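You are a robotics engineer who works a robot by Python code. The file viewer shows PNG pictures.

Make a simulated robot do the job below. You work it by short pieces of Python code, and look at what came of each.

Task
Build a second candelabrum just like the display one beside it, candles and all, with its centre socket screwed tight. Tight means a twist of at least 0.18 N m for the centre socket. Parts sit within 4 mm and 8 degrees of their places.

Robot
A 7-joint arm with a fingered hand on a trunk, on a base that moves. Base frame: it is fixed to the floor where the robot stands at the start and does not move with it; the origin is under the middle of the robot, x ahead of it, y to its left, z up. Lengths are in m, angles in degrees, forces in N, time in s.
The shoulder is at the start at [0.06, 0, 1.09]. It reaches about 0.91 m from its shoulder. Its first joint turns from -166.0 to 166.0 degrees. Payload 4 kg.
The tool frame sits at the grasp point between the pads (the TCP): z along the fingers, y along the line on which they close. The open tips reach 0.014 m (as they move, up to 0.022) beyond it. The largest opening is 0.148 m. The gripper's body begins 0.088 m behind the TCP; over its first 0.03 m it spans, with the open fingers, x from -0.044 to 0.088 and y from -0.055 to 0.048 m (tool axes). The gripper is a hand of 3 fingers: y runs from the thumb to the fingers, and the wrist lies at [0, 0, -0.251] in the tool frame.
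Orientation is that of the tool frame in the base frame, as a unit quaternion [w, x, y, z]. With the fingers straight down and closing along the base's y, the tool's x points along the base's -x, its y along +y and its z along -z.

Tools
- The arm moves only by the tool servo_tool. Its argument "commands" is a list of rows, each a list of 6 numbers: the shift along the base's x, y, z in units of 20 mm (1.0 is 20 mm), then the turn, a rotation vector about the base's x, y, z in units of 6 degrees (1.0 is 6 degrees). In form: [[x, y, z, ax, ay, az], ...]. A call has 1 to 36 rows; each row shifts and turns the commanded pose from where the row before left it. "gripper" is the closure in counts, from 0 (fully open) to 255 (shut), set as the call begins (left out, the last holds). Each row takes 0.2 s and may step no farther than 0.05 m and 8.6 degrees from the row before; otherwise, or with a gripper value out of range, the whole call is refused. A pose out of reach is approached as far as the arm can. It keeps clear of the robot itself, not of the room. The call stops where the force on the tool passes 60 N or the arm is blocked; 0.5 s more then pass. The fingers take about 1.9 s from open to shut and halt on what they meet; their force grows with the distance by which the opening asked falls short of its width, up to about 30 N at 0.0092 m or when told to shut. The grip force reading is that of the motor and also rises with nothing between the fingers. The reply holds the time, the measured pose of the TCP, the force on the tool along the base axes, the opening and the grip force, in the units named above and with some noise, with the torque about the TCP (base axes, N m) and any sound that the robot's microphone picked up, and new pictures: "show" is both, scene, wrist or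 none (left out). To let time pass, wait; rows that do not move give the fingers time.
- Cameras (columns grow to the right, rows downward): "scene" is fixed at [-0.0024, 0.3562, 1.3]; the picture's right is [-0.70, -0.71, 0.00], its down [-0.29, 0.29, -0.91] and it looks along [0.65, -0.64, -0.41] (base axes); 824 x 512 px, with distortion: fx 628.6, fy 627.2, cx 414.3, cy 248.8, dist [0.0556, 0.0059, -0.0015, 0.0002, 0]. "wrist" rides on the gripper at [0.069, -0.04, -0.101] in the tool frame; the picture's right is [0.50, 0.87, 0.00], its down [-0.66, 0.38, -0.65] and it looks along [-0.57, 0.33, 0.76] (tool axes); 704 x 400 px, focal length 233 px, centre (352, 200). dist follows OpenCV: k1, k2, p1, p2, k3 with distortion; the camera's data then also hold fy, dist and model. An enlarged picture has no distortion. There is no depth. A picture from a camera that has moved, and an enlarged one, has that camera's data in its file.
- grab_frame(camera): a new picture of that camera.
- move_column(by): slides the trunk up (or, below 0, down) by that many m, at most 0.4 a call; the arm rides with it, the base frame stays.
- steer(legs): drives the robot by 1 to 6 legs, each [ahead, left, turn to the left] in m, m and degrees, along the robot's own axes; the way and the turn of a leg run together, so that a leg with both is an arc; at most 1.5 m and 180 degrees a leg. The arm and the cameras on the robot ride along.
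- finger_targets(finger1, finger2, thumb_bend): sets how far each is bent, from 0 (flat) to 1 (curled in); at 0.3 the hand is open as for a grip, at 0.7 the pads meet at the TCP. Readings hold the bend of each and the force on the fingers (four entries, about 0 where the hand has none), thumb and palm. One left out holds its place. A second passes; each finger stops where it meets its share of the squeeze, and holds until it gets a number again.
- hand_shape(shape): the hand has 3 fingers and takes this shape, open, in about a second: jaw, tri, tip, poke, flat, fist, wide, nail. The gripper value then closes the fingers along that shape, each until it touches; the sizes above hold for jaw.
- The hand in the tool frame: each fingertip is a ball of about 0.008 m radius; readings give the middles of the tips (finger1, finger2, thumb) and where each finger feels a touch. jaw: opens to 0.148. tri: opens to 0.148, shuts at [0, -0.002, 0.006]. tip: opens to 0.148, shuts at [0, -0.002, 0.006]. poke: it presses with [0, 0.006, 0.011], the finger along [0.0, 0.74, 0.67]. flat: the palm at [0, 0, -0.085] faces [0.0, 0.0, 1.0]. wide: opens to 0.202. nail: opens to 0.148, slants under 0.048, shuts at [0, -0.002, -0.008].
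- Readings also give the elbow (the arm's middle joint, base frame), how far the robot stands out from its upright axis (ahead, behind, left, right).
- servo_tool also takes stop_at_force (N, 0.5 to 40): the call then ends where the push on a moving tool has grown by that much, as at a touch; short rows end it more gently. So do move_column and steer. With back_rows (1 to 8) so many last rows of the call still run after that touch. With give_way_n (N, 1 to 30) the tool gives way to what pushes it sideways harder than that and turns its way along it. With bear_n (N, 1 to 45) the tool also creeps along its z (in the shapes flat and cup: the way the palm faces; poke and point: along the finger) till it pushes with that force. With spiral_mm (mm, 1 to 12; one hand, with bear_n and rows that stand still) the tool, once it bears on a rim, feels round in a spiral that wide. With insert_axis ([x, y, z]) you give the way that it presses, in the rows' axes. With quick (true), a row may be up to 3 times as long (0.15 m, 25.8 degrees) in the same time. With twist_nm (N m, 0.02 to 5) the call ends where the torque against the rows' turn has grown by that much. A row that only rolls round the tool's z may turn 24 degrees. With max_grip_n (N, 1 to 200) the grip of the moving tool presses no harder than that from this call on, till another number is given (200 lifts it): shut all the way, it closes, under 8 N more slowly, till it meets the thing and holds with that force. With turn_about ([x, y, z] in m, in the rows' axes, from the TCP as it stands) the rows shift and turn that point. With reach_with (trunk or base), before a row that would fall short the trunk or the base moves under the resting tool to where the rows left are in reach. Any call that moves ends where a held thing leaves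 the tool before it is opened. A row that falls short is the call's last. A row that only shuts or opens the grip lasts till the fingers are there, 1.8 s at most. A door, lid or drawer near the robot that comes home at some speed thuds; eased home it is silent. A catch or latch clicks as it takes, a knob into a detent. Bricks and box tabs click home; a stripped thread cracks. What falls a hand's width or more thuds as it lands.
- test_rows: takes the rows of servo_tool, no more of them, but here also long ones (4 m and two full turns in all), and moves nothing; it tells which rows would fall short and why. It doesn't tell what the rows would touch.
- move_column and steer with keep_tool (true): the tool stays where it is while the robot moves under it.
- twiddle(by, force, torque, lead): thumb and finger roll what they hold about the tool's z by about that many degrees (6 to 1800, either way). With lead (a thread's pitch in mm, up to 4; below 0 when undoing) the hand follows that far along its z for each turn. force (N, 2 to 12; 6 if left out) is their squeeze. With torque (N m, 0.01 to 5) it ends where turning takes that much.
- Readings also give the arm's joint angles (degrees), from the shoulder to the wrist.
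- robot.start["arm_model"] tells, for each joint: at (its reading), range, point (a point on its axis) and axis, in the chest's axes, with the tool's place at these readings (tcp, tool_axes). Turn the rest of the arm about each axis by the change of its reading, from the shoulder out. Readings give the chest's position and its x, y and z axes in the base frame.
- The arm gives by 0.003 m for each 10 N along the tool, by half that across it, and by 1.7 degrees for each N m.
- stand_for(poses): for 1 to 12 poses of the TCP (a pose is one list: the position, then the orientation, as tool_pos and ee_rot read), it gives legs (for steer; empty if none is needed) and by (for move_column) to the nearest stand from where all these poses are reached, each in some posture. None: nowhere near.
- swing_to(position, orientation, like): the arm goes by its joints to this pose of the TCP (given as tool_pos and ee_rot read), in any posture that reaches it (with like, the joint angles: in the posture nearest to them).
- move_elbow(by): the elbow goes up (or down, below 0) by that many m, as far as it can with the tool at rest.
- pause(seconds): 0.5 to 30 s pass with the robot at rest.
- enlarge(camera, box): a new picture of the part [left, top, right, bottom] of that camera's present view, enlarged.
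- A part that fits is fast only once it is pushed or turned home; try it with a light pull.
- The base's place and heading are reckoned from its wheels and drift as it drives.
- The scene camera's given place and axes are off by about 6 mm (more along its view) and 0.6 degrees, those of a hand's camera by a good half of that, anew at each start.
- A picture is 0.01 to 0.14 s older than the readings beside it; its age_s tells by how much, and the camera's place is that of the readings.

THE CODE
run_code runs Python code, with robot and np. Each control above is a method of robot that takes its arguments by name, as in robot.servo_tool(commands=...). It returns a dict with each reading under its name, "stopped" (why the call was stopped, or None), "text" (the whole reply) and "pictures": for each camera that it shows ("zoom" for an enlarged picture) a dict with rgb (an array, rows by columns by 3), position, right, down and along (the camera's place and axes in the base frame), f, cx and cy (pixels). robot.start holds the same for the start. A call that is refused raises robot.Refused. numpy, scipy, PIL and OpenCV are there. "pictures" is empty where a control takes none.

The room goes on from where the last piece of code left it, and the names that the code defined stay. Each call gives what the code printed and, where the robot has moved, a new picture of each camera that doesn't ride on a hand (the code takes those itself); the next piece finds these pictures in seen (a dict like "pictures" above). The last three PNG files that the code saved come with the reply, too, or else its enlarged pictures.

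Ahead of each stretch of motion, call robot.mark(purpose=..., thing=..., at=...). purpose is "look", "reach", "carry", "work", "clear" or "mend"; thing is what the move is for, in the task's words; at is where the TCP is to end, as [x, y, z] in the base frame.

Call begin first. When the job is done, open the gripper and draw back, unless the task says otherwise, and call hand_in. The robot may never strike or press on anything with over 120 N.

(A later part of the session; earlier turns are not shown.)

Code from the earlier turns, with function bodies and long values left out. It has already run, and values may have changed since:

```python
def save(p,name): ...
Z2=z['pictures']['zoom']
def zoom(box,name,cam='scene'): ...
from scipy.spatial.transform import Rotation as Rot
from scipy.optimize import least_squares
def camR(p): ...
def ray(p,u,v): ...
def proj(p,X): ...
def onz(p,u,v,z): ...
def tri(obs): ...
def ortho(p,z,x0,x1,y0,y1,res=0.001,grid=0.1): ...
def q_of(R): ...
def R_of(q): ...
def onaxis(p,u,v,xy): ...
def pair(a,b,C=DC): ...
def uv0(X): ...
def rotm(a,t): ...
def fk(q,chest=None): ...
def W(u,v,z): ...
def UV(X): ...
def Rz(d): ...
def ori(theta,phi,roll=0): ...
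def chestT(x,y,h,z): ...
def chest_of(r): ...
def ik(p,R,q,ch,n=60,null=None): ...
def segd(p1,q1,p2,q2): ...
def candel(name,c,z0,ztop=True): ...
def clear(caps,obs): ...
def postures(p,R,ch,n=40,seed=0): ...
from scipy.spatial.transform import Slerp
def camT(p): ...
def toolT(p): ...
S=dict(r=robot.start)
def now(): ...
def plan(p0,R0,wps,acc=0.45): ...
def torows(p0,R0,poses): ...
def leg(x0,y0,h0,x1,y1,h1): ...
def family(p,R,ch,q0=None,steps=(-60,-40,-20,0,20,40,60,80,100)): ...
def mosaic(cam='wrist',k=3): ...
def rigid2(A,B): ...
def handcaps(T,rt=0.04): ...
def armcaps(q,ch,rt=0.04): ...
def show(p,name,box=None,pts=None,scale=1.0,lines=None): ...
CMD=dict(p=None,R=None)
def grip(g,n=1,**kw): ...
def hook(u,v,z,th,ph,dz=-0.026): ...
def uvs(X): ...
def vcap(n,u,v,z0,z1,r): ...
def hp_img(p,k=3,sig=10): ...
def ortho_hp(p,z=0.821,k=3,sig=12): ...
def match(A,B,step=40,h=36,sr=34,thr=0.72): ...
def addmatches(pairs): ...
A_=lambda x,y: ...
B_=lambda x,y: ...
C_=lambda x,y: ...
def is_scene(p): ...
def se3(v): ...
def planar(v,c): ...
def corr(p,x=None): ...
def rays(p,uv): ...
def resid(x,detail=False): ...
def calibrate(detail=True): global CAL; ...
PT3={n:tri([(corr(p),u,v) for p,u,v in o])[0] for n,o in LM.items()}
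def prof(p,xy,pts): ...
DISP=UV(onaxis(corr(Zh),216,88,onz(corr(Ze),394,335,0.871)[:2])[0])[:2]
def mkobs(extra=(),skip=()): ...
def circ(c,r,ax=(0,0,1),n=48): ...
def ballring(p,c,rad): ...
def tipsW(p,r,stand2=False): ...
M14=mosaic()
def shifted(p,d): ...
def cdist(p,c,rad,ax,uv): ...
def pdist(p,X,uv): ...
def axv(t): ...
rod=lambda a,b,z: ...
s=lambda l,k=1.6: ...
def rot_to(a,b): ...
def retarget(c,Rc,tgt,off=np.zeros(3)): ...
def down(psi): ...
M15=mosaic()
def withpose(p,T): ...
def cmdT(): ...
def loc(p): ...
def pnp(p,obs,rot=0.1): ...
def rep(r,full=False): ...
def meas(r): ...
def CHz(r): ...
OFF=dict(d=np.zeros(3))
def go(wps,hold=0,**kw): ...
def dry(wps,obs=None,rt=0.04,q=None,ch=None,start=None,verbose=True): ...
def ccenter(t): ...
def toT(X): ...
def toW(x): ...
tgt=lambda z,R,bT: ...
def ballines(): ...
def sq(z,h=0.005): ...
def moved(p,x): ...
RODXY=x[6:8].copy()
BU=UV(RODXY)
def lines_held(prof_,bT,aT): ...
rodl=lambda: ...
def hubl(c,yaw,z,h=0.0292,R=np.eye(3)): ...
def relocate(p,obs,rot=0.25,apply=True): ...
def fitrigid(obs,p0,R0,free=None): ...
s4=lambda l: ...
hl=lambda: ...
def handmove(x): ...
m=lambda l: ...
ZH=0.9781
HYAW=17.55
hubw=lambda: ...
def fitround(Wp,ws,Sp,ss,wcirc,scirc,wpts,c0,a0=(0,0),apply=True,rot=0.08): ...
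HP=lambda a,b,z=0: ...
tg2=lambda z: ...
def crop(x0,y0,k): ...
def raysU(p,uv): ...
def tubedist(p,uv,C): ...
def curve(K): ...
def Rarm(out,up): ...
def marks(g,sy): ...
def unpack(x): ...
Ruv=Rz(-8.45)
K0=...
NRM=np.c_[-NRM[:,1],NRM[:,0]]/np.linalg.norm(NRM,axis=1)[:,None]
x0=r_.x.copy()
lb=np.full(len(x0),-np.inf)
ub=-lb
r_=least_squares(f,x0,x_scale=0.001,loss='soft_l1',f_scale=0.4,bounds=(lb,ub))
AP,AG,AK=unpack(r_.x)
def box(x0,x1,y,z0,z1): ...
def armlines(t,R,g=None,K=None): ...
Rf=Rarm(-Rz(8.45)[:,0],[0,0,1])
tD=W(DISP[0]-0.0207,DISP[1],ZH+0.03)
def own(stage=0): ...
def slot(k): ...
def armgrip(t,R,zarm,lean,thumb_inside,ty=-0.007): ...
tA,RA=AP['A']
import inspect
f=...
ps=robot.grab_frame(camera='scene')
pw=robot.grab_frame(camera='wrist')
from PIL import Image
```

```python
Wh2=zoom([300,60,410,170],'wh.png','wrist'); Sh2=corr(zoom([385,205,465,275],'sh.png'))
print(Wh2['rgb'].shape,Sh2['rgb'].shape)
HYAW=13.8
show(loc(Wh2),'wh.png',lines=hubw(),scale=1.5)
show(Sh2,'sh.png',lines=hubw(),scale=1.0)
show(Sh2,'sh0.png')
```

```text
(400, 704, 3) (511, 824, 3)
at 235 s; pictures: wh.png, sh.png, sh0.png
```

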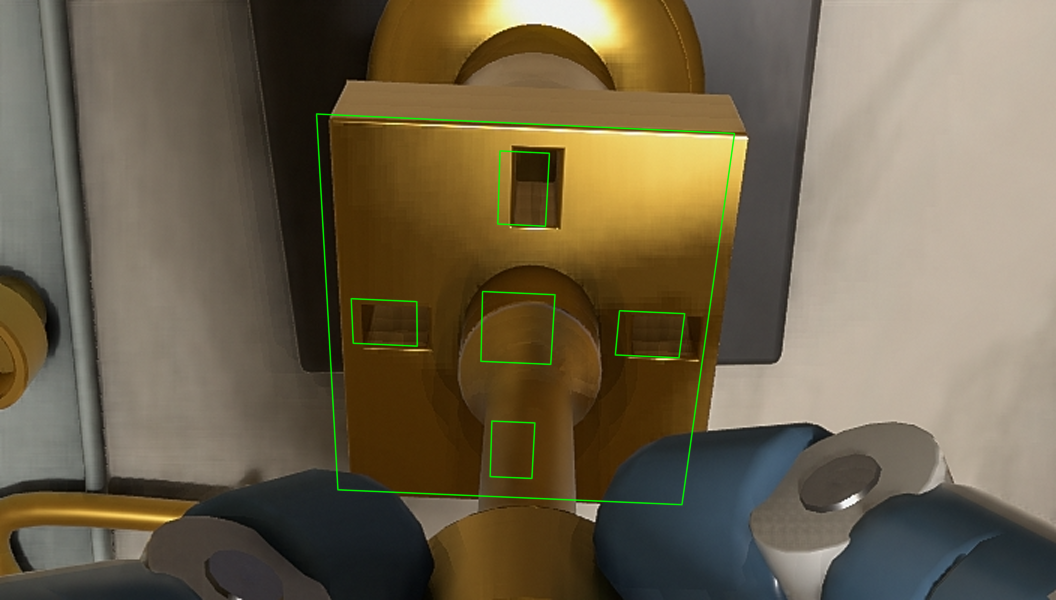

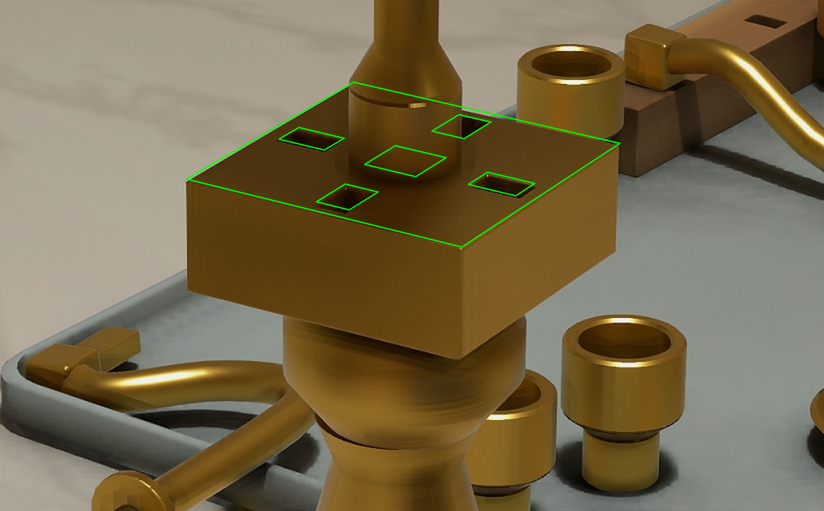

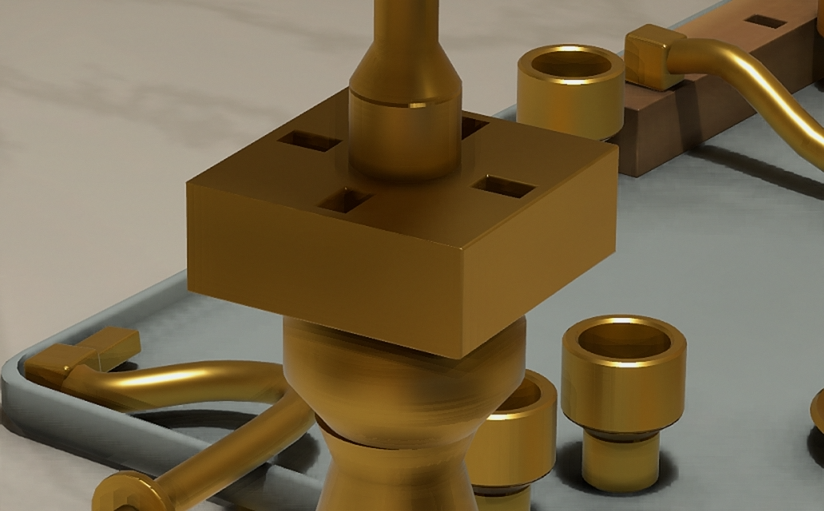

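```python
h=0.02925
sob=[((h,h,0),(187,181)),((-h,h,0),(461,248)),((-h,-h,0),(618,146)),((h,h,-0.0225),(188,290)),((-h,h,-0.0225),(458,359)),((-h,-h,-0.0225),(616,251)),((0.0207,0,0),(310,141)),((0,0.0207,0),(344,199)),((-0.0207,0,0),(504,186))]
wob=[((-h,-h,0),(330,121)),((-h,h,0),(747,135)),((-h,-h,-0.0225),(347,81)),((-h,h,-0.0225),(731,96)),((-0.0262,-0.00375,0),(512,146)),((-0.0262,0.00375,0),(565,148)),((-0.0152,-0.00375,0),(511,228)),((-0.0152,0.00375,0),(561,230))]
def f(x):
    c=np.r_[RODXY,ZH]+x[:3]; Q=Rz(x[3]); w=withpose(Wh2,handmove(x[4:10]))
    return np.r_[np.concatenate([pdist(Sh2,c+Q@np.array(X),np.array(uv,float)) for X,uv in sob]+[pdist(w,c+Q@np.array(X),np.array(uv,float)/1.5) for X,uv in wob]),x[:3]*0.5,x[4:7]*0.05,x[7:10]*0.05]*1000
r=least_squares(f,np.r_[0,0,0,13.8,np.zeros(6)],x_scale=[.001]*3+[1]+[.001]*6); print((r.x[:3]*1000).round(2),r.x[3],(r.x[4:7]*1000).round(1),np.degrees(r.x[7:]).round(2),r.fun.round(1))
HYAW=r.x[3]; HERR=r.x[4:].copy()
OBS=mkobs(own(),skip=('rod','cs'))
def placepose(k,t,R,G,RG_,dz=0):
    ts,Rs=slot(k); M=Rs@R.T; return ts+[0,0,dz]+M@(G-t),M@RG_
for lean in (-30,-18,0,18,30):
    GA,RGA=armgrip(*AP['A'],0.044,lean,True); PA,RPA=placepose(2,*AP['A'],GA,RGA)
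    print('lean',lean,'pick',UV(GA).round(3),'z',(Rz(-8.45)@RGA[:,2]).round(2),'place',UV(PA).round(3),(Rz(-8.45)@RPA[:,2]).round(2))
    up=CMD['p']+[0,0,0.04]; pre=GA-RGA[:,2]*0.04
    mid=W(0.17,0.03,1.08)
    w1=[(up,CMD['R'],0.15,0.02),(mid,Slerp([0,1],Rot.from_matrix([CMD['R'],RGA]))(0.45).as_matrix(),0.22,0.06),(pre,RGA,0.22,0.02),(GA,RGA,0.05)]
    q=dry(w1,rt=0.028,start=(CMD['p'],CMD['R']))
    w2=[(GA+[0,0,0.06],RGA,0.1,0.03),(W(0.06,-0.03,1.0),Slerp([0,1],Rot.from_matrix([RGA,RPA]))(0.6).as_matrix(),0.2,0.06),(PA+[0,0,0.03]-RPA[:,2]*0.04,RPA,0.2,0.03),(PA+[0,0,0.025],RPA,0.1,0.0),(PA,RPA,0.05)]
    dry(w2,rt=0.017,q=q,start=(GA,RGA))
```

```text
[ 0.25 -0.07 -0.17] 13.946021103483467 [ 0.8 -2.2  0. ] [ 0.02  0.25 -0.26] [-0.2 -0.2  0.1 -0.1  0.2 -0.5 -0.3  0.4  0.3  0.7 -0.1  0.6 -0.  -0.4  0.4 -0.2 -0.4 -0.3  0.1 -0.4  0.1 -0.1  0.3 -0.3 -0.2 -0.3  0.   0.4 -0.   0.4 -0.2
  0.1 -0.1  0.1  0.1 -0.  -0.1  0.  -0.1  0.   0.   0.2 -0.2]
lean -30 pick [0.214 0.021 0.842] z [ 0.39  0.01 -0.92] place [-0.002  0.104  1.022] [ 0.41  0.91 -0.  ]
rows 24 ikerr 0.0000 clear 0.0043 ('f1', 'csock') q_end [ 62.  74.  77. 121.  84. -51.  32.] elbow [-0.172 -0.093  1.175] margin [86. 44. 37. 23. 15. 35. 46.] maxstep 6.0
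rows 23 ikerr 0.0000 clear 0.0285 ('f2p', 'hub') q_end [107. 112.  90. 123. 160. -80.  12.] elbow [-0.406 -0.011  0.967] margin [ 57.   6.  49.  23.   0.  28. 141.] maxstep 8.0
lean -18 pick [0.215 0.021 0.844] z [ 0.19 -0.   -0.98] place [-0.001  0.102  1.022] [0.22 0.98 0.  ]
rows 24 ikerr 0.0000 clear 0.0052 ('f1', 'csock') q_end [ 54.  75.  79. 112.  95. -64.  26.] elbow [-0.129 -0.086  1.173] margin [86. 43. 37. 30. 15. 33. 46.] maxstep 7.0
rows 23 ikerr 0.0000 clear 0.0423 ('f2p', 'hub') q_end [ 97. 114.  94. 116. 160. -90.  14.] elbow [-0.357 -0.039  0.957] margin [ 67.   4.  48.  30.   0.  17. 146.] maxstep 6.0
lean 0 pick [0.217 0.021 0.846] z [-0.12 -0.01 -0.99] place [0.001 0.099 1.022] [-0.1  1.   0. ]
rows 24 ikerr 0.0000 clear 0.0062 ('f1', 'csock') q_end [ 41.  76.  78.  95. 105. -84.  20.] elbow [-0.059 -0.063  1.162] margin [86. 42. 37. 30. 15. 24. 46.] maxstep 7.0
rows 23 ikerr 0.0000 clear 0.0395 ('thp', 'hub') q_end [  82.  118.  101.  107.  160. -105.   18.] elbow [-0.277 -0.061  0.939] margin [ 82.   0.  41.  40.   0.   2. 152.] maxstep 10.0
lean 18 pick [0.219 0.021 0.848] z [-0.42 -0.02 -0.91] place [0.003 0.098 1.022] [-0.4   0.92  0.  ]
rows 24 ikerr 0.0000 clear 0.0062 ('f1', 'csock') q_end [  27.   80.   74.   74.  109. -102.   13.] elbow [ 0.01  -0.024  1.137] margin [87. 38. 38. 30. 15.  9. 46.] maxstep 7.0
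rows 23 ikerr 0.0376 clear 0.0236 ('thp', 'csock') q_end [  69.  113.  100.  100.  164. -115.   14.] elbow [-0.215 -0.08   0.963] margin [ 95.   0.  38.  46.   0.   0. 139.] maxstep 14.0
lean 30 pick [0.221 0.021 0.849] z [-0.6  -0.03 -0.8 ] place [0.005 0.097 1.022] [-0.58  0.81  0.  ]
rows 24 ikerr 0.0000 clear 0.0064 ('f1', 'csock') q_end [  16.   81.   63.   57.  116. -110.    5.] elbow [0.056 0.023 1.128] margin [87. 37. 38. 30. 15.  0. 46.] maxstep 9.0
rows 23 ikerr 0.0715 clear -0.0054 ('thp', 'csock') q_end [  64.  107.   94.  101.  164. -115.    6.] elbow [-0.187 -0.091  0.994] margin [100.   4.  43.  44.   0.   0. 131.] maxstep 14.0
at 235 s; pictures: none, as the robot has not moved
```

```python
CMD['p']=CMD['p']+HERR[:3]; CMD['R']=Rot.from_rotvec(HERR[3:]).as_matrix()@CMD['R']; OFF['d']=OFF['d']+HERR[:3]
print(CMD['p'],OFF)
def testw(wps):
    rows=torows(CMD['p'],CMD['R'],[(w[0],w[1]) for w in wps]); t=robot.test_rows(commands=rows); print(' test:',t['text'][:600])
def elbows(p,R,q,ch=None):
    ch=CHz(S['r']) if ch is None else ch
    for q3 in range(50,140,10):
        idx=[0,1,3,4,5,6]
        def f(x):
            qq=np.r_[x[:2],q3,x[2:]]; T=fk(qq,ch)[0]; return np.r_[T[:3,3]-p,0.3*Rot.from_matrix(R@T[:3,:3].T).as_rotvec()]
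        r=least_squares(f,np.array(q)[idx],x_scale=50); qq=np.r_[r.x[:2],q3,r.x[2:]]
        if r.cost<1e-7: print('   ',qq.round(0),UV(fk(qq,ch)[1][3]).round(3))
for lean in (-30,-20):
    GA,RGA=armgrip(*AP['A'],0.044,lean,True); PA,RPA=placepose(2,*AP['A'],GA,RGA)
    up=CMD['p']+[0,0,0.04]; pre=GA-RGA[:,2]*0.04; mid=W(0.17,0.03,1.08)
    w1=[(up,CMD['R'],0.15,0.02),(mid,Slerp([0,1],Rot.from_matrix([CMD['R'],RGA]))(0.45).as_matrix(),0.22,0.06),(pre,RGA,0.22,0.02),(GA,RGA,0.05)]
    w2=[(GA+[0,0,0.06],RGA,0.1,0.03),(W(0.06,-0.03,1.0),Slerp([0,1],Rot.from_matrix([RGA,RPA]))(0.6).as_matrix(),0.2,0.06),(PA+[0,0,0.03]-RPA[:,2]*0.04,RPA,0.2,0.03),(PA+[0,0,0.025],RPA,0.1,0.0),(PA,RPA,0.05)]
    testw(w1+w2); elbows(PA,RPA,[100,113,92,118,160,-85,13])
```

```text
[ 0.5542 -0.2034  1.0696] {'d': array([0.0012, 0.0005, 0.0018])}
 test: every row is in reach
fingertips at the last pose, as now bent (base frame): [[0.448, -0.217, 1.003], [0.452, -0.22, 1.039], [0.472, -0.225, 1.021]]
    [ 88.  56.  50. 123. 204. -82. -49.] [-0.312 -0.041  1.259]
    [ 95.  65.  60. 123. 197. -78. -39.] [-0.355 -0.044  1.216]
    [101.  78.  70. 123. 186. -76. -24.] [-0.393 -0.043  1.151]
    [106.  94.  80. 123. 173. -76.  -7.] [-0.415 -0.032  1.063]
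    [107. 111.  90. 123. 160. -80.  12.] [-0.406 -0.012  0.969]
    [106. 127. 100. 123. 150. -87.  27.] [-0.371  0.013  0.893]
    [101. 139. 110. 123. 144. -94.  37.] [-0.329  0.034  0.846]
    [ 95. 147. 120. 123. 140. -99.  44.] [-0.292  0.049  0.819]
    [  88.  152.  130.  123.  138. -104.   49.] [-0.262  0.061  0.804]
 test: every row is in reach
fingertips at the last pose, as now bent (base frame): [[0.448, -0.22, 1.003], [0.452, -0.222, 1.039], [0.473, -0.224, 1.021]]
    [ 81.  58.  50. 117. 200. -89. -47.] [-0.281 -0.056  1.249]
    [ 88.  67.  60. 117. 193. -86. -36.] [-0.32  -0.064  1.208]
    [ 94.  78.  70. 117. 185. -84. -23.] [-0.354 -0.066  1.148]
    [ 97.  92.  80. 117. 174. -84.  -8.] [-0.375 -0.06   1.07 ]
    [ 99. 108.  90. 117. 163. -87.   8.] [-0.372 -0.043  0.986]
    [ 97. 122. 100. 117. 155. -92.  22.] [-0.347 -0.02   0.915]
    [ 94. 134. 110. 117. 149. -98.  33.] [-0.312  0.002  0.867]
    [  88.  142.  120.  117.  145. -103.   41.] [-0.278  0.02   0.837]
    [  81.  148.  130.  117.  142. -107.   47.] [-0.248  0.035  0.819]
at 235 s; pictures: scene
```

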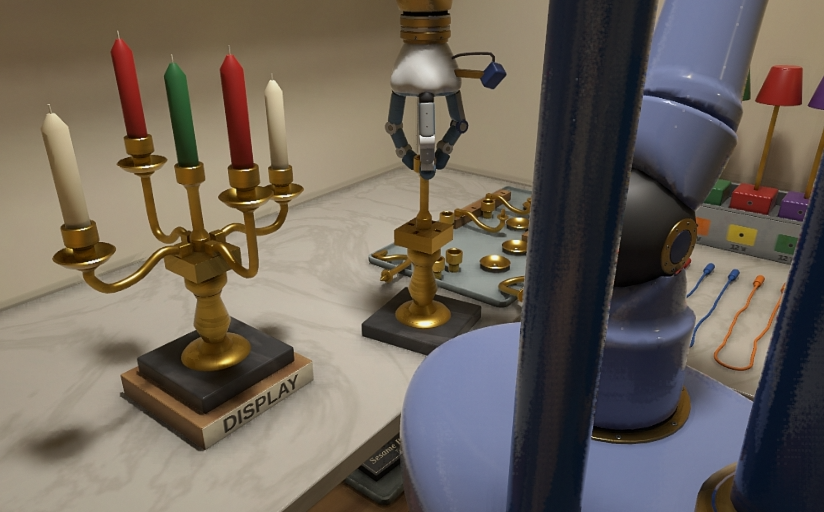

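```python
lean=-24
GA,RGA=armgrip(*AP['A'],0.044,lean,True); preA=GA-RGA[:,2]*0.04
up=CMD['p']+[0,0,0.042]; mid=W(0.185,0.035,1.085)
w1=[(up,CMD['R'],0.15,0.015),(mid,Slerp([0,1],Rot.from_matrix([CMD['R'],RGA]))(0.45).as_matrix(),0.22,0.06),(preA,RGA,0.22,0.0)]
dry(w1,rt=0.028)
robot.mark(purpose='clear',thing='centre socket',at=[float(x) for x in up])
grip(185,n=2)
robot.mark(purpose='reach',thing='first high arm',at=[float(x) for x in GA])
go(w1)
M21=mosaic(); Z21=corr(zoom([365,225,445,295],'z.png'))
show(loc(M21),'m.png',scale=0.6,lines=armlines(*AP['A']))
show(Z21,'z.png',lines=armlines(*AP['A']))
```

```text
rows 20 ikerr 0.0000 clear 0.0045 ('f1', 'csock') q_end [ 61.  71.  83. 119.  96. -60.  27.] elbow [-0.168 -0.086  1.197] margin [86. 47. 38. 28. 15. 34. 47.] maxstep 6.0
 test: every row is in reach
t 236.8 stop  | uv [0.0982 0.113  1.0687] F [-0.24, -1.16, 0.23] T [0.03, -0.01, 0.02] gap 0.0415 grip 0.1 ff [0.0, 0.1, 0.0, 0.0] 
  q [76.3, 31.0, 105.6, 119.1, 147.4, -73.4, 126.2] tips [[0.0255, 0.0138, 0.0052], [-0.0238, 0.0142, 0.0054], [0.0002, -0.0278, 0.0059]] touch None
t 241.3 stop  | uv [0.2024 0.024  0.8789] F [0.5, 0.0, -0.1] T [0.04, -0.02, 0.01] gap 0.0415 grip 0.0 ff [0.1, 0.0, 0.1, 0.0] 
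  q [60.9, 70.3, 82.2, 119.1, 96.0, -59.0, 27.0] tips [[0.0242, 0.0141, 0.0048], [-0.0238, 0.0142, 0.0054], [0.0002, -0.0278, 0.0059]] touch None
  cmd-meas mm [ 1.8 -2.1  2.5] deg [0.2  0.13 0.24]
at 241 s; pictures: scene, m.png, z.png
```

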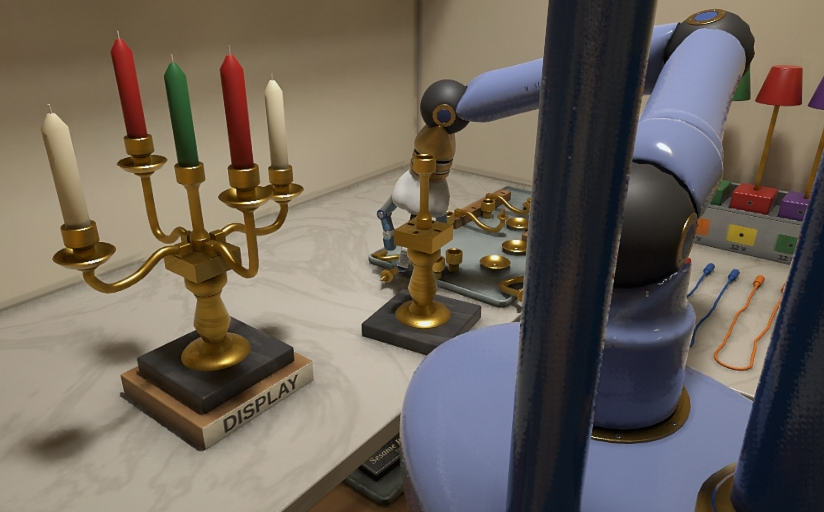

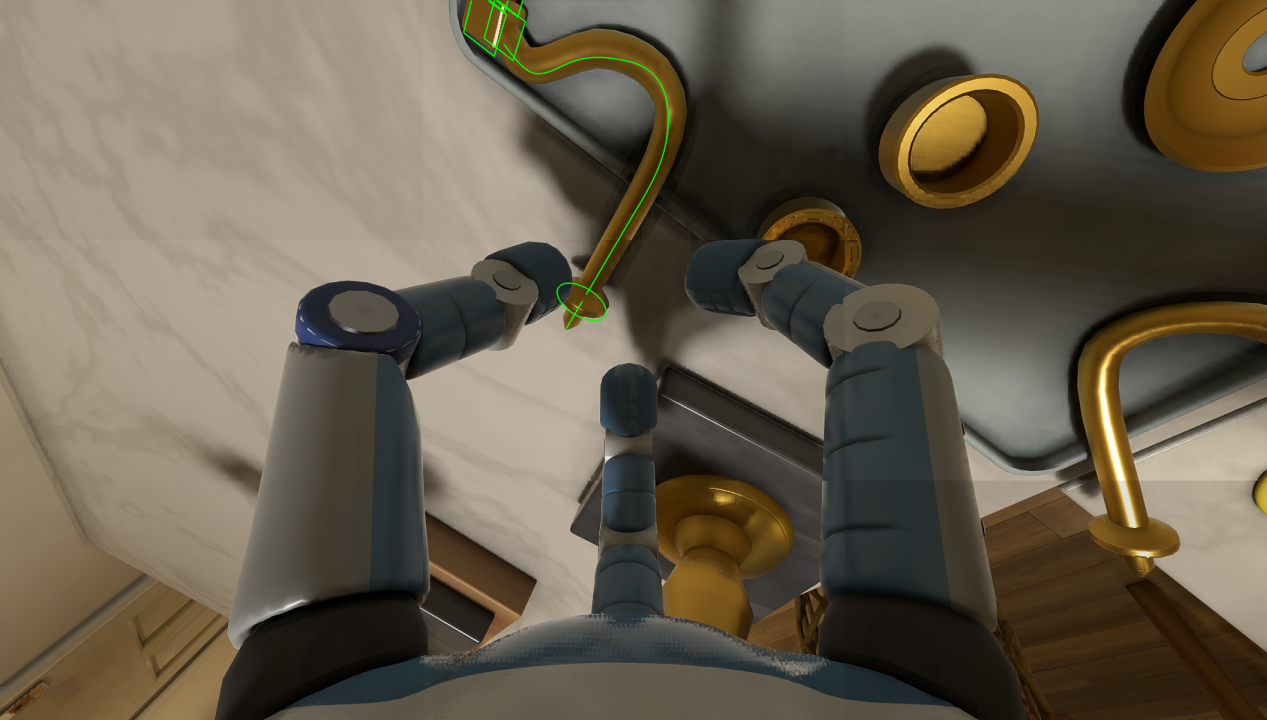

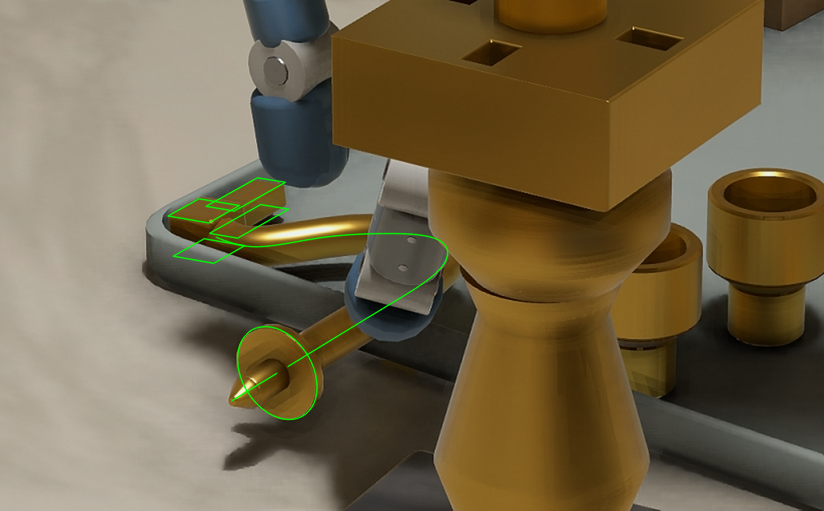

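```python
def ballring_(p,c,r=0.008):
    d=np.array(c)-p['position']; return circ(c,r,d)
tp=[toW(t) for t in S['r']['fingertips']]
show(Z21,'z.png',lines=[ballring_(Z21,t) for t in tp])
def ringobs(n,c,z,r_): 
    P=circ(np.r_[c[:2],z],r_,n=12); return [(n,a,b,0.0005) for a,b in zip(P[:-1],P[1:])]
TRAY=[]
for n in ('sA','sB','sC','sD'): TRAY+=ringobs(n,PT3[n],0.8605,0.0145)
RIM=[('rimL',W(0.05,-0.003,0.830),W(0.295,-0.003,0.830),0.0025),('rimF',W(0.04,-0.01,0.830),W(0.04,-0.25,0.830),0.0025)]
def TT(p,R):
    T=np.eye(4);T[:3,:3]=R;T[:3,3]=p;return T
for lean in (-24,-18,-12):
  for za in (0.044,0.046):
    G_,R_=armgrip(*AP['A'],za,lean,True)
    print(lean,za,clear(handcaps(TT(G_,R_),0.0156),TRAY),clear(handcaps(TT(G_,R_),0.028),TRAY),clear(handcaps(TT(G_,R_),0.0156),RIM))
show(loc(M21),'m.png',box=[700,0,1500,700],scale=1.3,lines=armlines(*AP['A'])+[ballring_(loc(M21),t) for t in tp]+[circ(PT3['sA'],0.0145),circ(np.r_[PT3['sB'][:2],0.8605],0.0145)])
```

```text
-24 0.044 (np.float64(-0.0015), 'f1', 'sA') (np.float64(-0.0075), 'f1', 'sA') (np.float64(-0.003), 'f1', 'rimL')
-24 0.046 (np.float64(-0.0006), 'f1', 'sA') (np.float64(-0.007), 'f1', 'sA') (np.float64(-0.0012), 'f1', 'rimL')
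-18 0.044 (np.float64(0.0023), 'f1', 'sA') (np.float64(-0.0038), 'f1', 'sA') (np.float64(-0.0021), 'f1', 'rimL')
-18 0.046 (np.float64(0.0032), 'f1', 'sA') (np.float64(-0.0034), 'f1', 'sA') (np.float64(-0.0004), 'f1', 'rimL')
-12 0.044 (np.float64(0.0059), 'f1', 'sA') (np.float64(-0.0004), 'f1', 'sA') (np.float64(-0.001), 'f1', 'rimL')
-12 0.046 (np.float64(0.0068), 'f1', 'sA') (np.float64(0.0), 'f1', 'sA') (np.float64(0.0005), 'f1', 'rimL')
at 241 s; pictures: z.png, m.png
```

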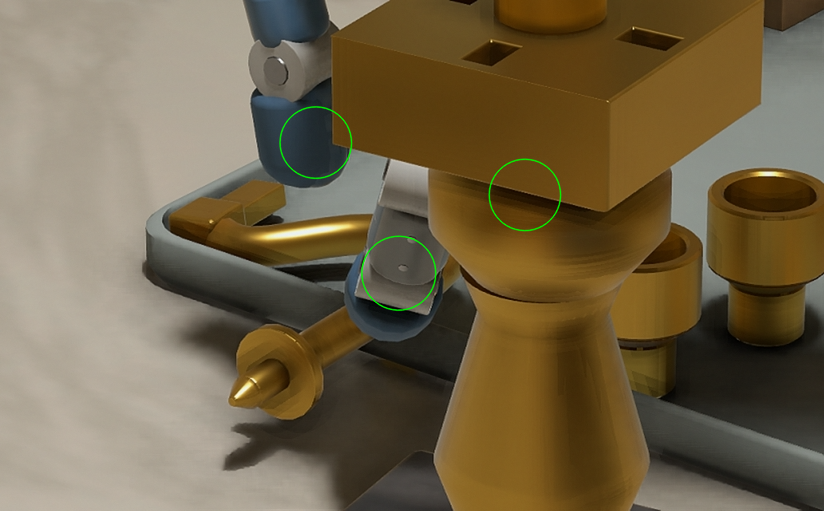

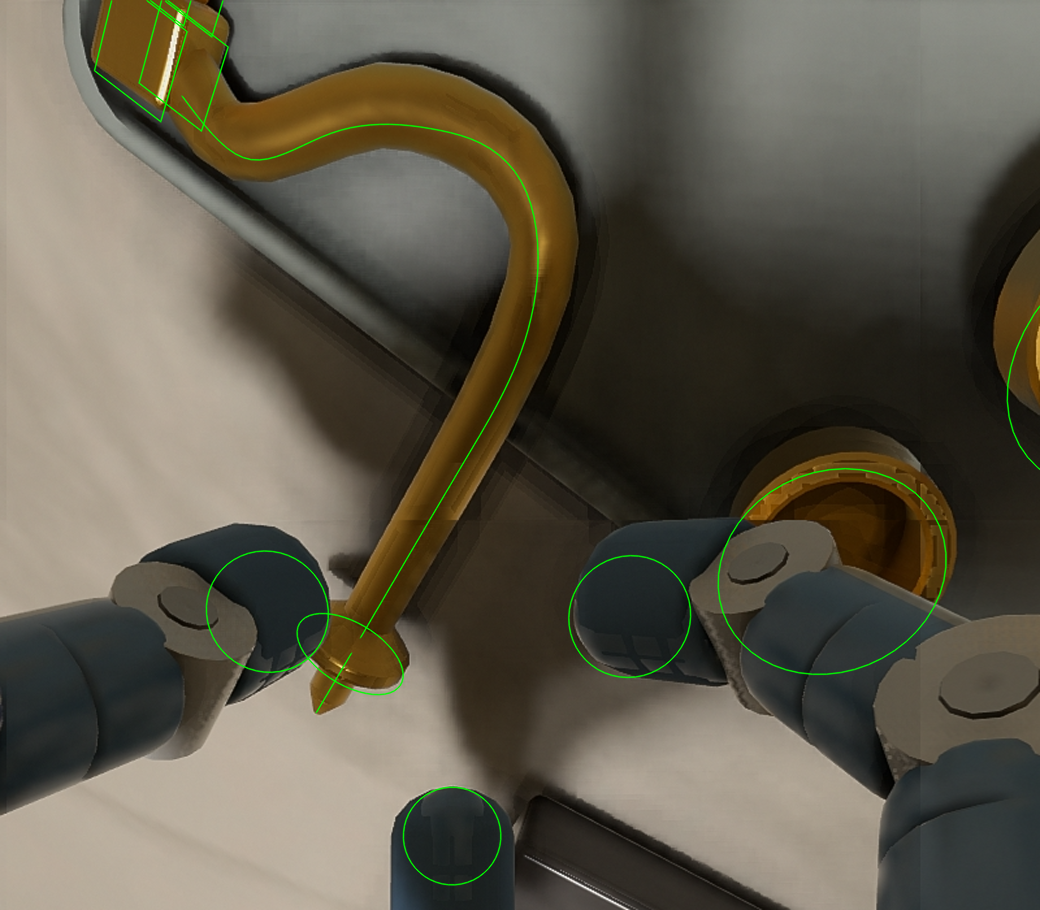

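```python
OBS=mkobs(own(),skip=('rod','cs'))+TRAY
GA,RGA=armgrip(*AP['A'],0.046,-16,True,ty=-0.0075); GA=GA+RGA[:,2]*0.0005
PA,RPA=placepose(2,*AP['A'],GA,RGA)
w1=[(GA+[0,0,0.016],RGA,0.06,0.008),(GA,RGA,0.015)]
w2=[(GA+[0,0,0.06],RGA,0.1,0.03),(W(0.06,-0.03,1.0),Slerp([0,1],Rot.from_matrix([RGA,RPA]))(0.6).as_matrix(),0.2,0.06),(PA+[0,0,0.03]-RPA[:,2]*0.04,RPA,0.2,0.03),(PA+[0,0,0.025],RPA,0.1,0.0),(PA,RPA,0.05)]
dry(w1,rt=0.0156); testw(w1+w2)
robot.mark(purpose='reach',thing='first high arm',at=[float(x) for x in GA])
rep(robot.finger_targets(finger1=0.66,finger2=0.66,thumb_bend=0.60))
r=go(w1,stop_at_force=3,max_grip_n=30)
M22=mosaic(); Z22=corr(zoom([365,225,445,295],'z.png'))
tp=[toW(t) for t in S['r']['fingertips']]
show(loc(M22),'m.png',box=[500,0,1500,800],scale=1.1,lines=armlines(*AP['A'])+[ballring_(loc(M22),t) for t in tp])
show(Z22,'z.png',lines=armlines(*AP['A'])+[ballring_(Z22,t) for t in tp])
```

```text
rows 10 ikerr 0.0000 clear 0.0039 ('f1', 'sA') q_end [ 52.  72.  77. 111.  98. -64.  26.] elbow [-0.119 -0.08   1.185] margin [105.  46.  65.  30.  64.  50. 145.] maxstep 2.0
 test: every row is in reach
 test: every row is in reach
fingertips at the last pose, as now bent (base frame): [[0.442, -0.22, 0.999], [0.442, -0.22, 1.047], [0.484, -0.221, 1.023]]
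t 242.1 stop  | uv [0.2023 0.0239 0.879 ] F [-0.23, 0.18, -0.11] T [0.0, 0.02, 0.01] gap 0.0219 grip 0.0 ff [0.1, 0.0, 0.0, 0.0] 
  q [60.9, 70.3, 82.3, 119.1, 96.0, -59.0, 27.1] tips [[0.0141, 0.0077, 0.0056], [-0.0124, 0.0082, 0.006], [0.0001, -0.026, 0.0056]] touch None
t 244.6 stop  | uv [0.2144 0.0247 0.8419] F [0.4, 0.2, 0.9] T [-0.01, 0.02, 0.02] gap 0.0215 grip 0.6 ff [0.8, 0.1, 0.0, 0.0] 
  q [52.1, 72.9, 77.0, 110.7, 97.9, -64.0, 25.2] tips [[0.0129, 0.0085, 0.0062], [-0.0124, 0.0082, 0.006], [0.0001, -0.026, 0.0056]] touch [[0.0234, 0.0109, 0.0072], None, None]
  cmd-meas mm [-0.1 -1.4  1.2] deg [ 0.41 -0.13  0.2 ]
at 245 s; pictures: scene, m.png, z.png
```

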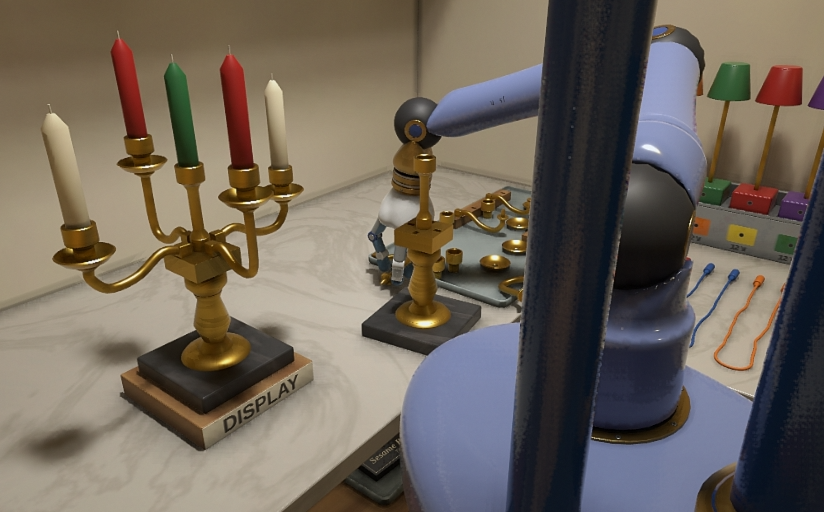

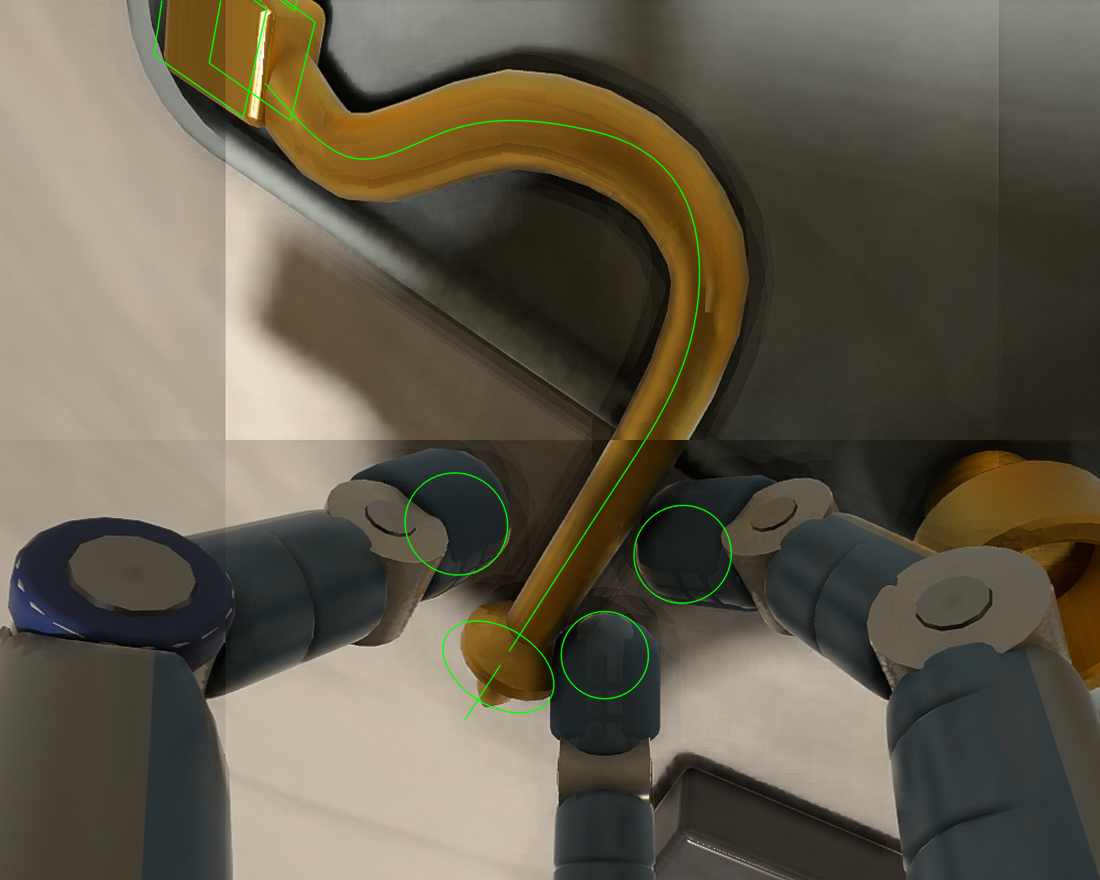

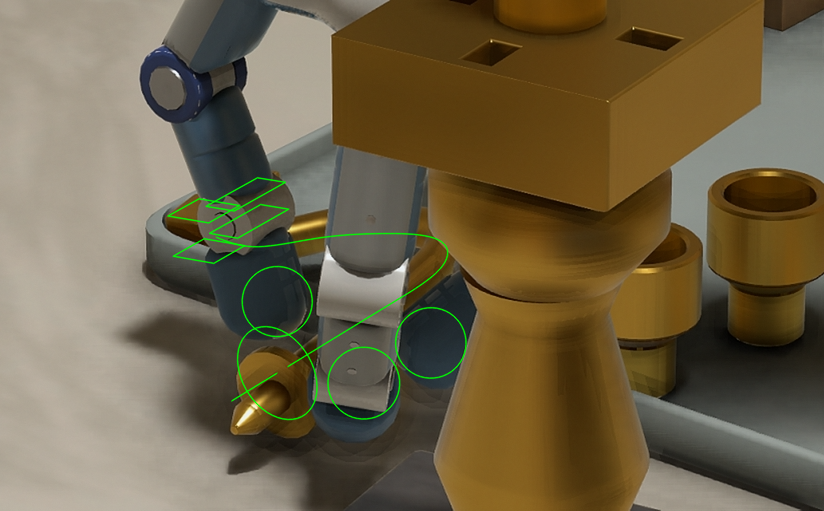

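```python
Wa_=zoom([280,170,390,240],'a.png','wrist'); Za_=corr(zoom([375,255,425,290],'b.png'))
```

```text
at 245 s; pictures: a.png, b.png
```

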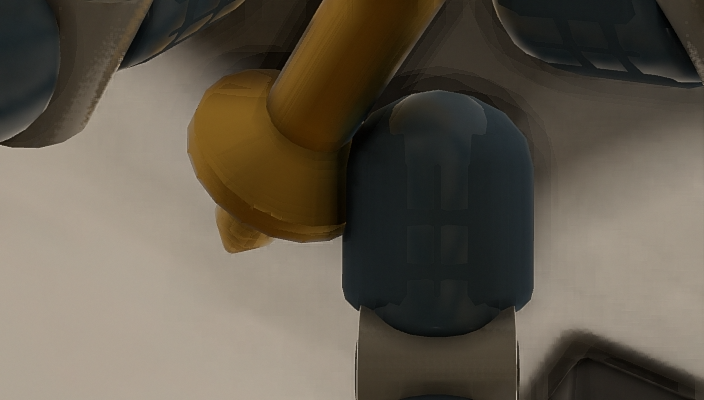

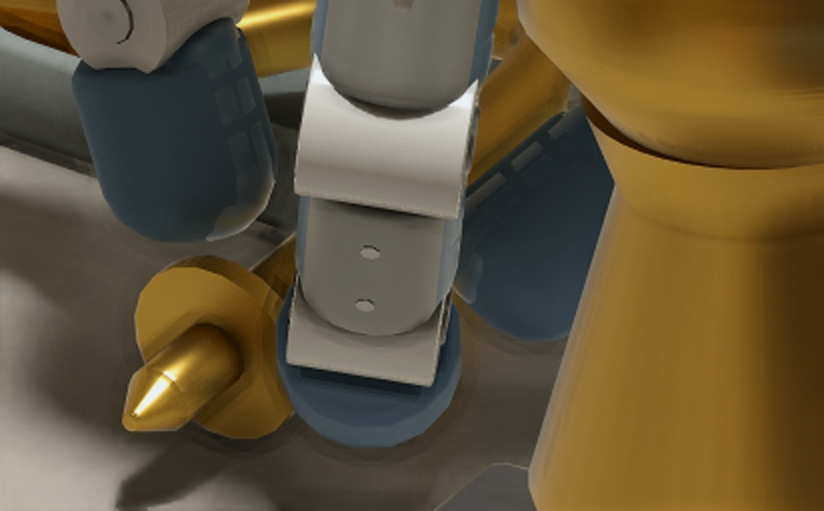

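```python
robot.mark(purpose='reach',thing='first high arm',at=[float(x) for x in toW([0.0025,0.0025,0])])
rep(robot.finger_targets(finger1=0.676,finger2=0.679))
r=go([(toW([0.002,0.0025,0]),RGA,0.015)],stop_at_force=3)
M22=mosaic(); Z22=corr(zoom([365,225,445,295],'z.png'))
tp=[toW(t) for t in S['r']['fingertips']]
show(loc(M22),'m.png',box=[500,0,1500,800],scale=1.1,lines=armlines(*AP['A'])+[ballring_(loc(M22),t) for t in tp])
show(Z22,'z.png',lines=armlines(*AP['A'])+[ballring_(Z22,t) for t in tp])
```

```text
t 245.5 stop  | uv [0.2144 0.0246 0.8414] F [-0.18, 0.0, 0.07] T [0.01, -0.04, 0.0] gap 0.0193 grip 0.2 ff [0.1, 0.0, 0.0, 0.0] 
  q [52.1, 72.9, 77.0, 110.7, 97.9, -63.9, 25.2] tips [[0.0104, 0.0063, 0.0061], [-0.0117, 0.0073, 0.006], [0.0001, -0.026, 0.0056]] touch None
t 246.4 stop  | uv [0.2111 0.0228 0.8427] F [-0.2, 2.0, 1.2] T [-0.02, 0.0, 0.01] gap 0.0193 grip 0.2 ff [1.1, 0.0, 0.1, 0.0] 
  q [52.6, 72.9, 77.0, 111.0, 97.9, -63.8, 25.0] tips [[0.0104, 0.0063, 0.0061], [-0.0117, 0.0073, 0.006], [0.0001, -0.026, 0.0056]] touch [[0.0209, 0.0099, 0.0067], None, None]
  cmd-meas mm [ 0.5 -1.7  1.4] deg [ 0.39 -0.16  0.24]
at 246 s; pictures: scene, m.png, z.png
```

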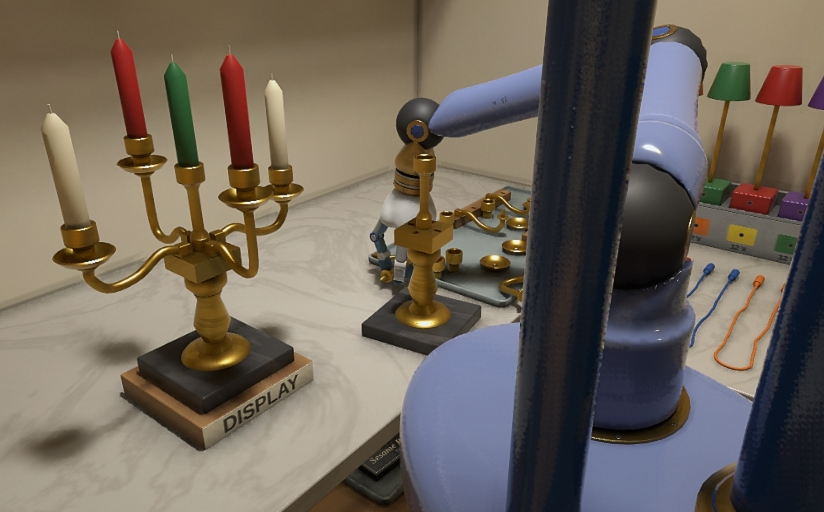

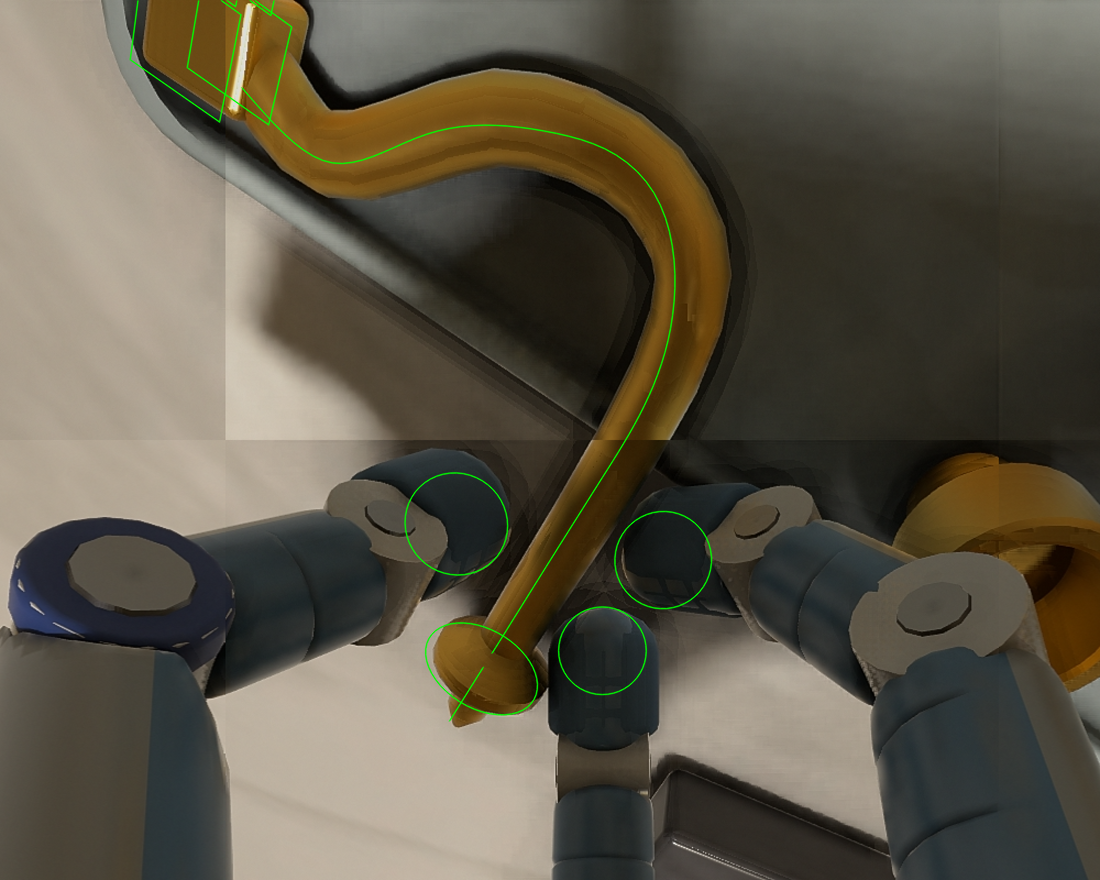

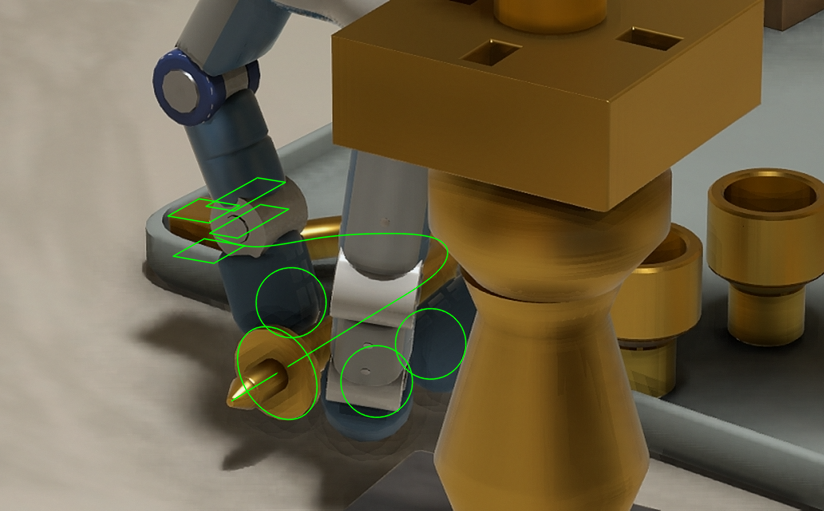

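```python
robot.mark(purpose='reach',thing='first high arm',at=[float(x) for x in CMD['p']])
r=rep(robot.finger_targets(thumb_bend=0.73)); print(r['bend'])
M23=mosaic(); Z23=corr(zoom([365,225,445,295],'z.png'))
tp=[toW(t) for t in S['r']['fingertips']]
show(loc(M23),'m.png',box=[500,0,1500,800],scale=1.1,lines=armlines(*AP['A'])+[ballring_(loc(M23),t) for t in tp])
show(Z23,'z.png',lines=armlines(*AP['A'])+[ballring_(Z23,t) for t in tp])
```

```text
t 247.7 stop  | uv [0.2122 0.0216 0.8406] F [0.52, 2.37, 2.53] T [-0.04, -0.03, -0.04] gap 0.0163 grip 1.8 ff [2.8, 0.2, 0.6, 0.0] 
  q [52.6, 72.9, 76.9, 110.9, 97.9, -63.9, 24.9] tips [[0.0126, -0.0009, 0.004], [-0.0124, -0.0035, 0.003], [0.0003, 0.0197, -0.0151]] touch [[0.0214, 0.0025, 0.0086], None, [-0.0018, 0.0033, -0.0325]]
[0.69, 0.71, 0.87]
at 248 s; pictures: scene, m.png, z.png
```

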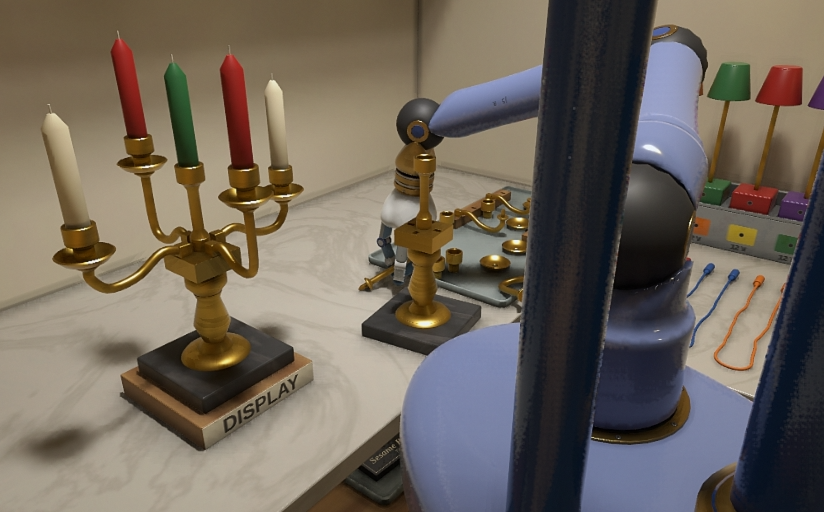

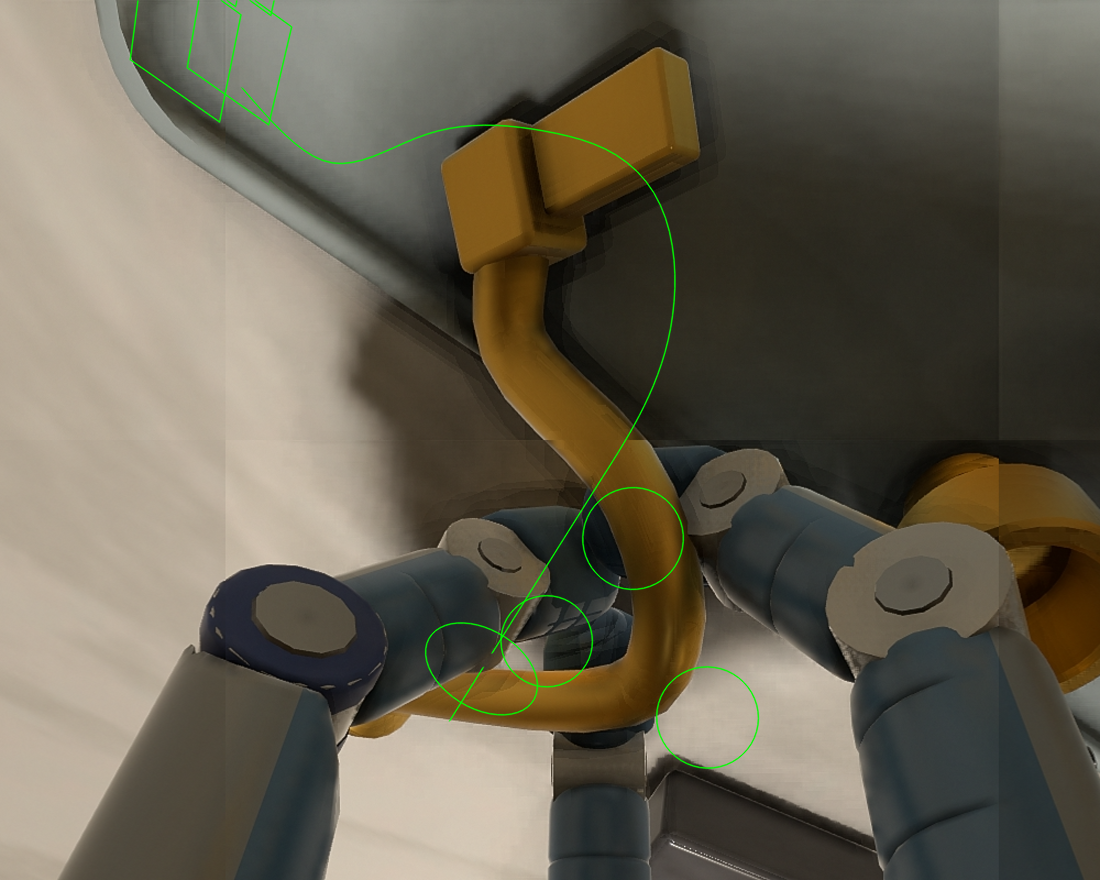

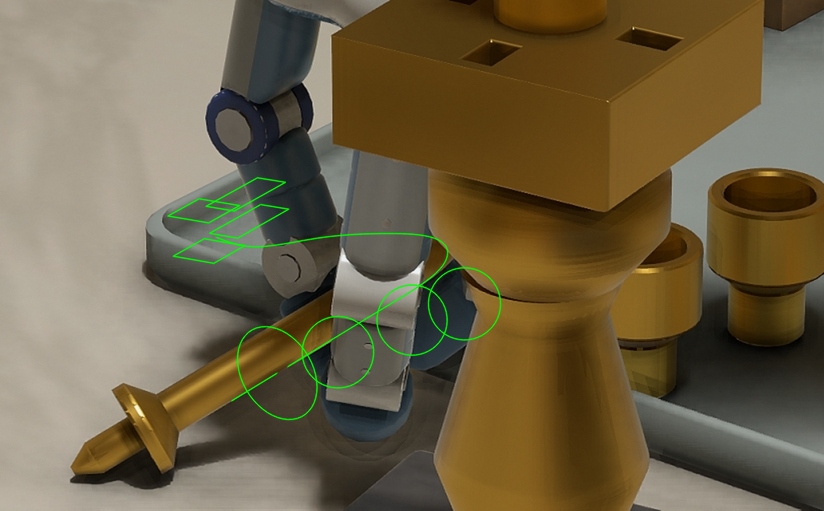

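```python
r=rep(robot.pause(seconds=0.5)); print(r['bend'])
M23=mosaic(); Z23=corr(zoom([350,220,470,300],'z.png'))
show(loc(M23),'m.png',scale=0.62)
Wb_=zoom([230,0,420,240],'b.png','wrist')
```

```text
t 248.6 stop  | uv [0.2125 0.022  0.8409] F [-0.04, 1.55, 1.45] T [0.01, -0.01, -0.01] gap 0.0 grip 1.7 ff [3.6, 0.0, 0.1, 0.0] 
  q [52.6, 72.9, 76.9, 111.0, 97.9, -63.8, 24.9] tips [[0.0136, -0.0014, 0.0041], [-0.0125, 0.0071, 0.0059], [0.0, -0.0041, 0.0044]] touch [[0.017, -0.0009, 0.0057], None, None]
[0.69, 0.67, 0.72]
at 249 s; pictures: scene, z.png, m.png, b.png
```

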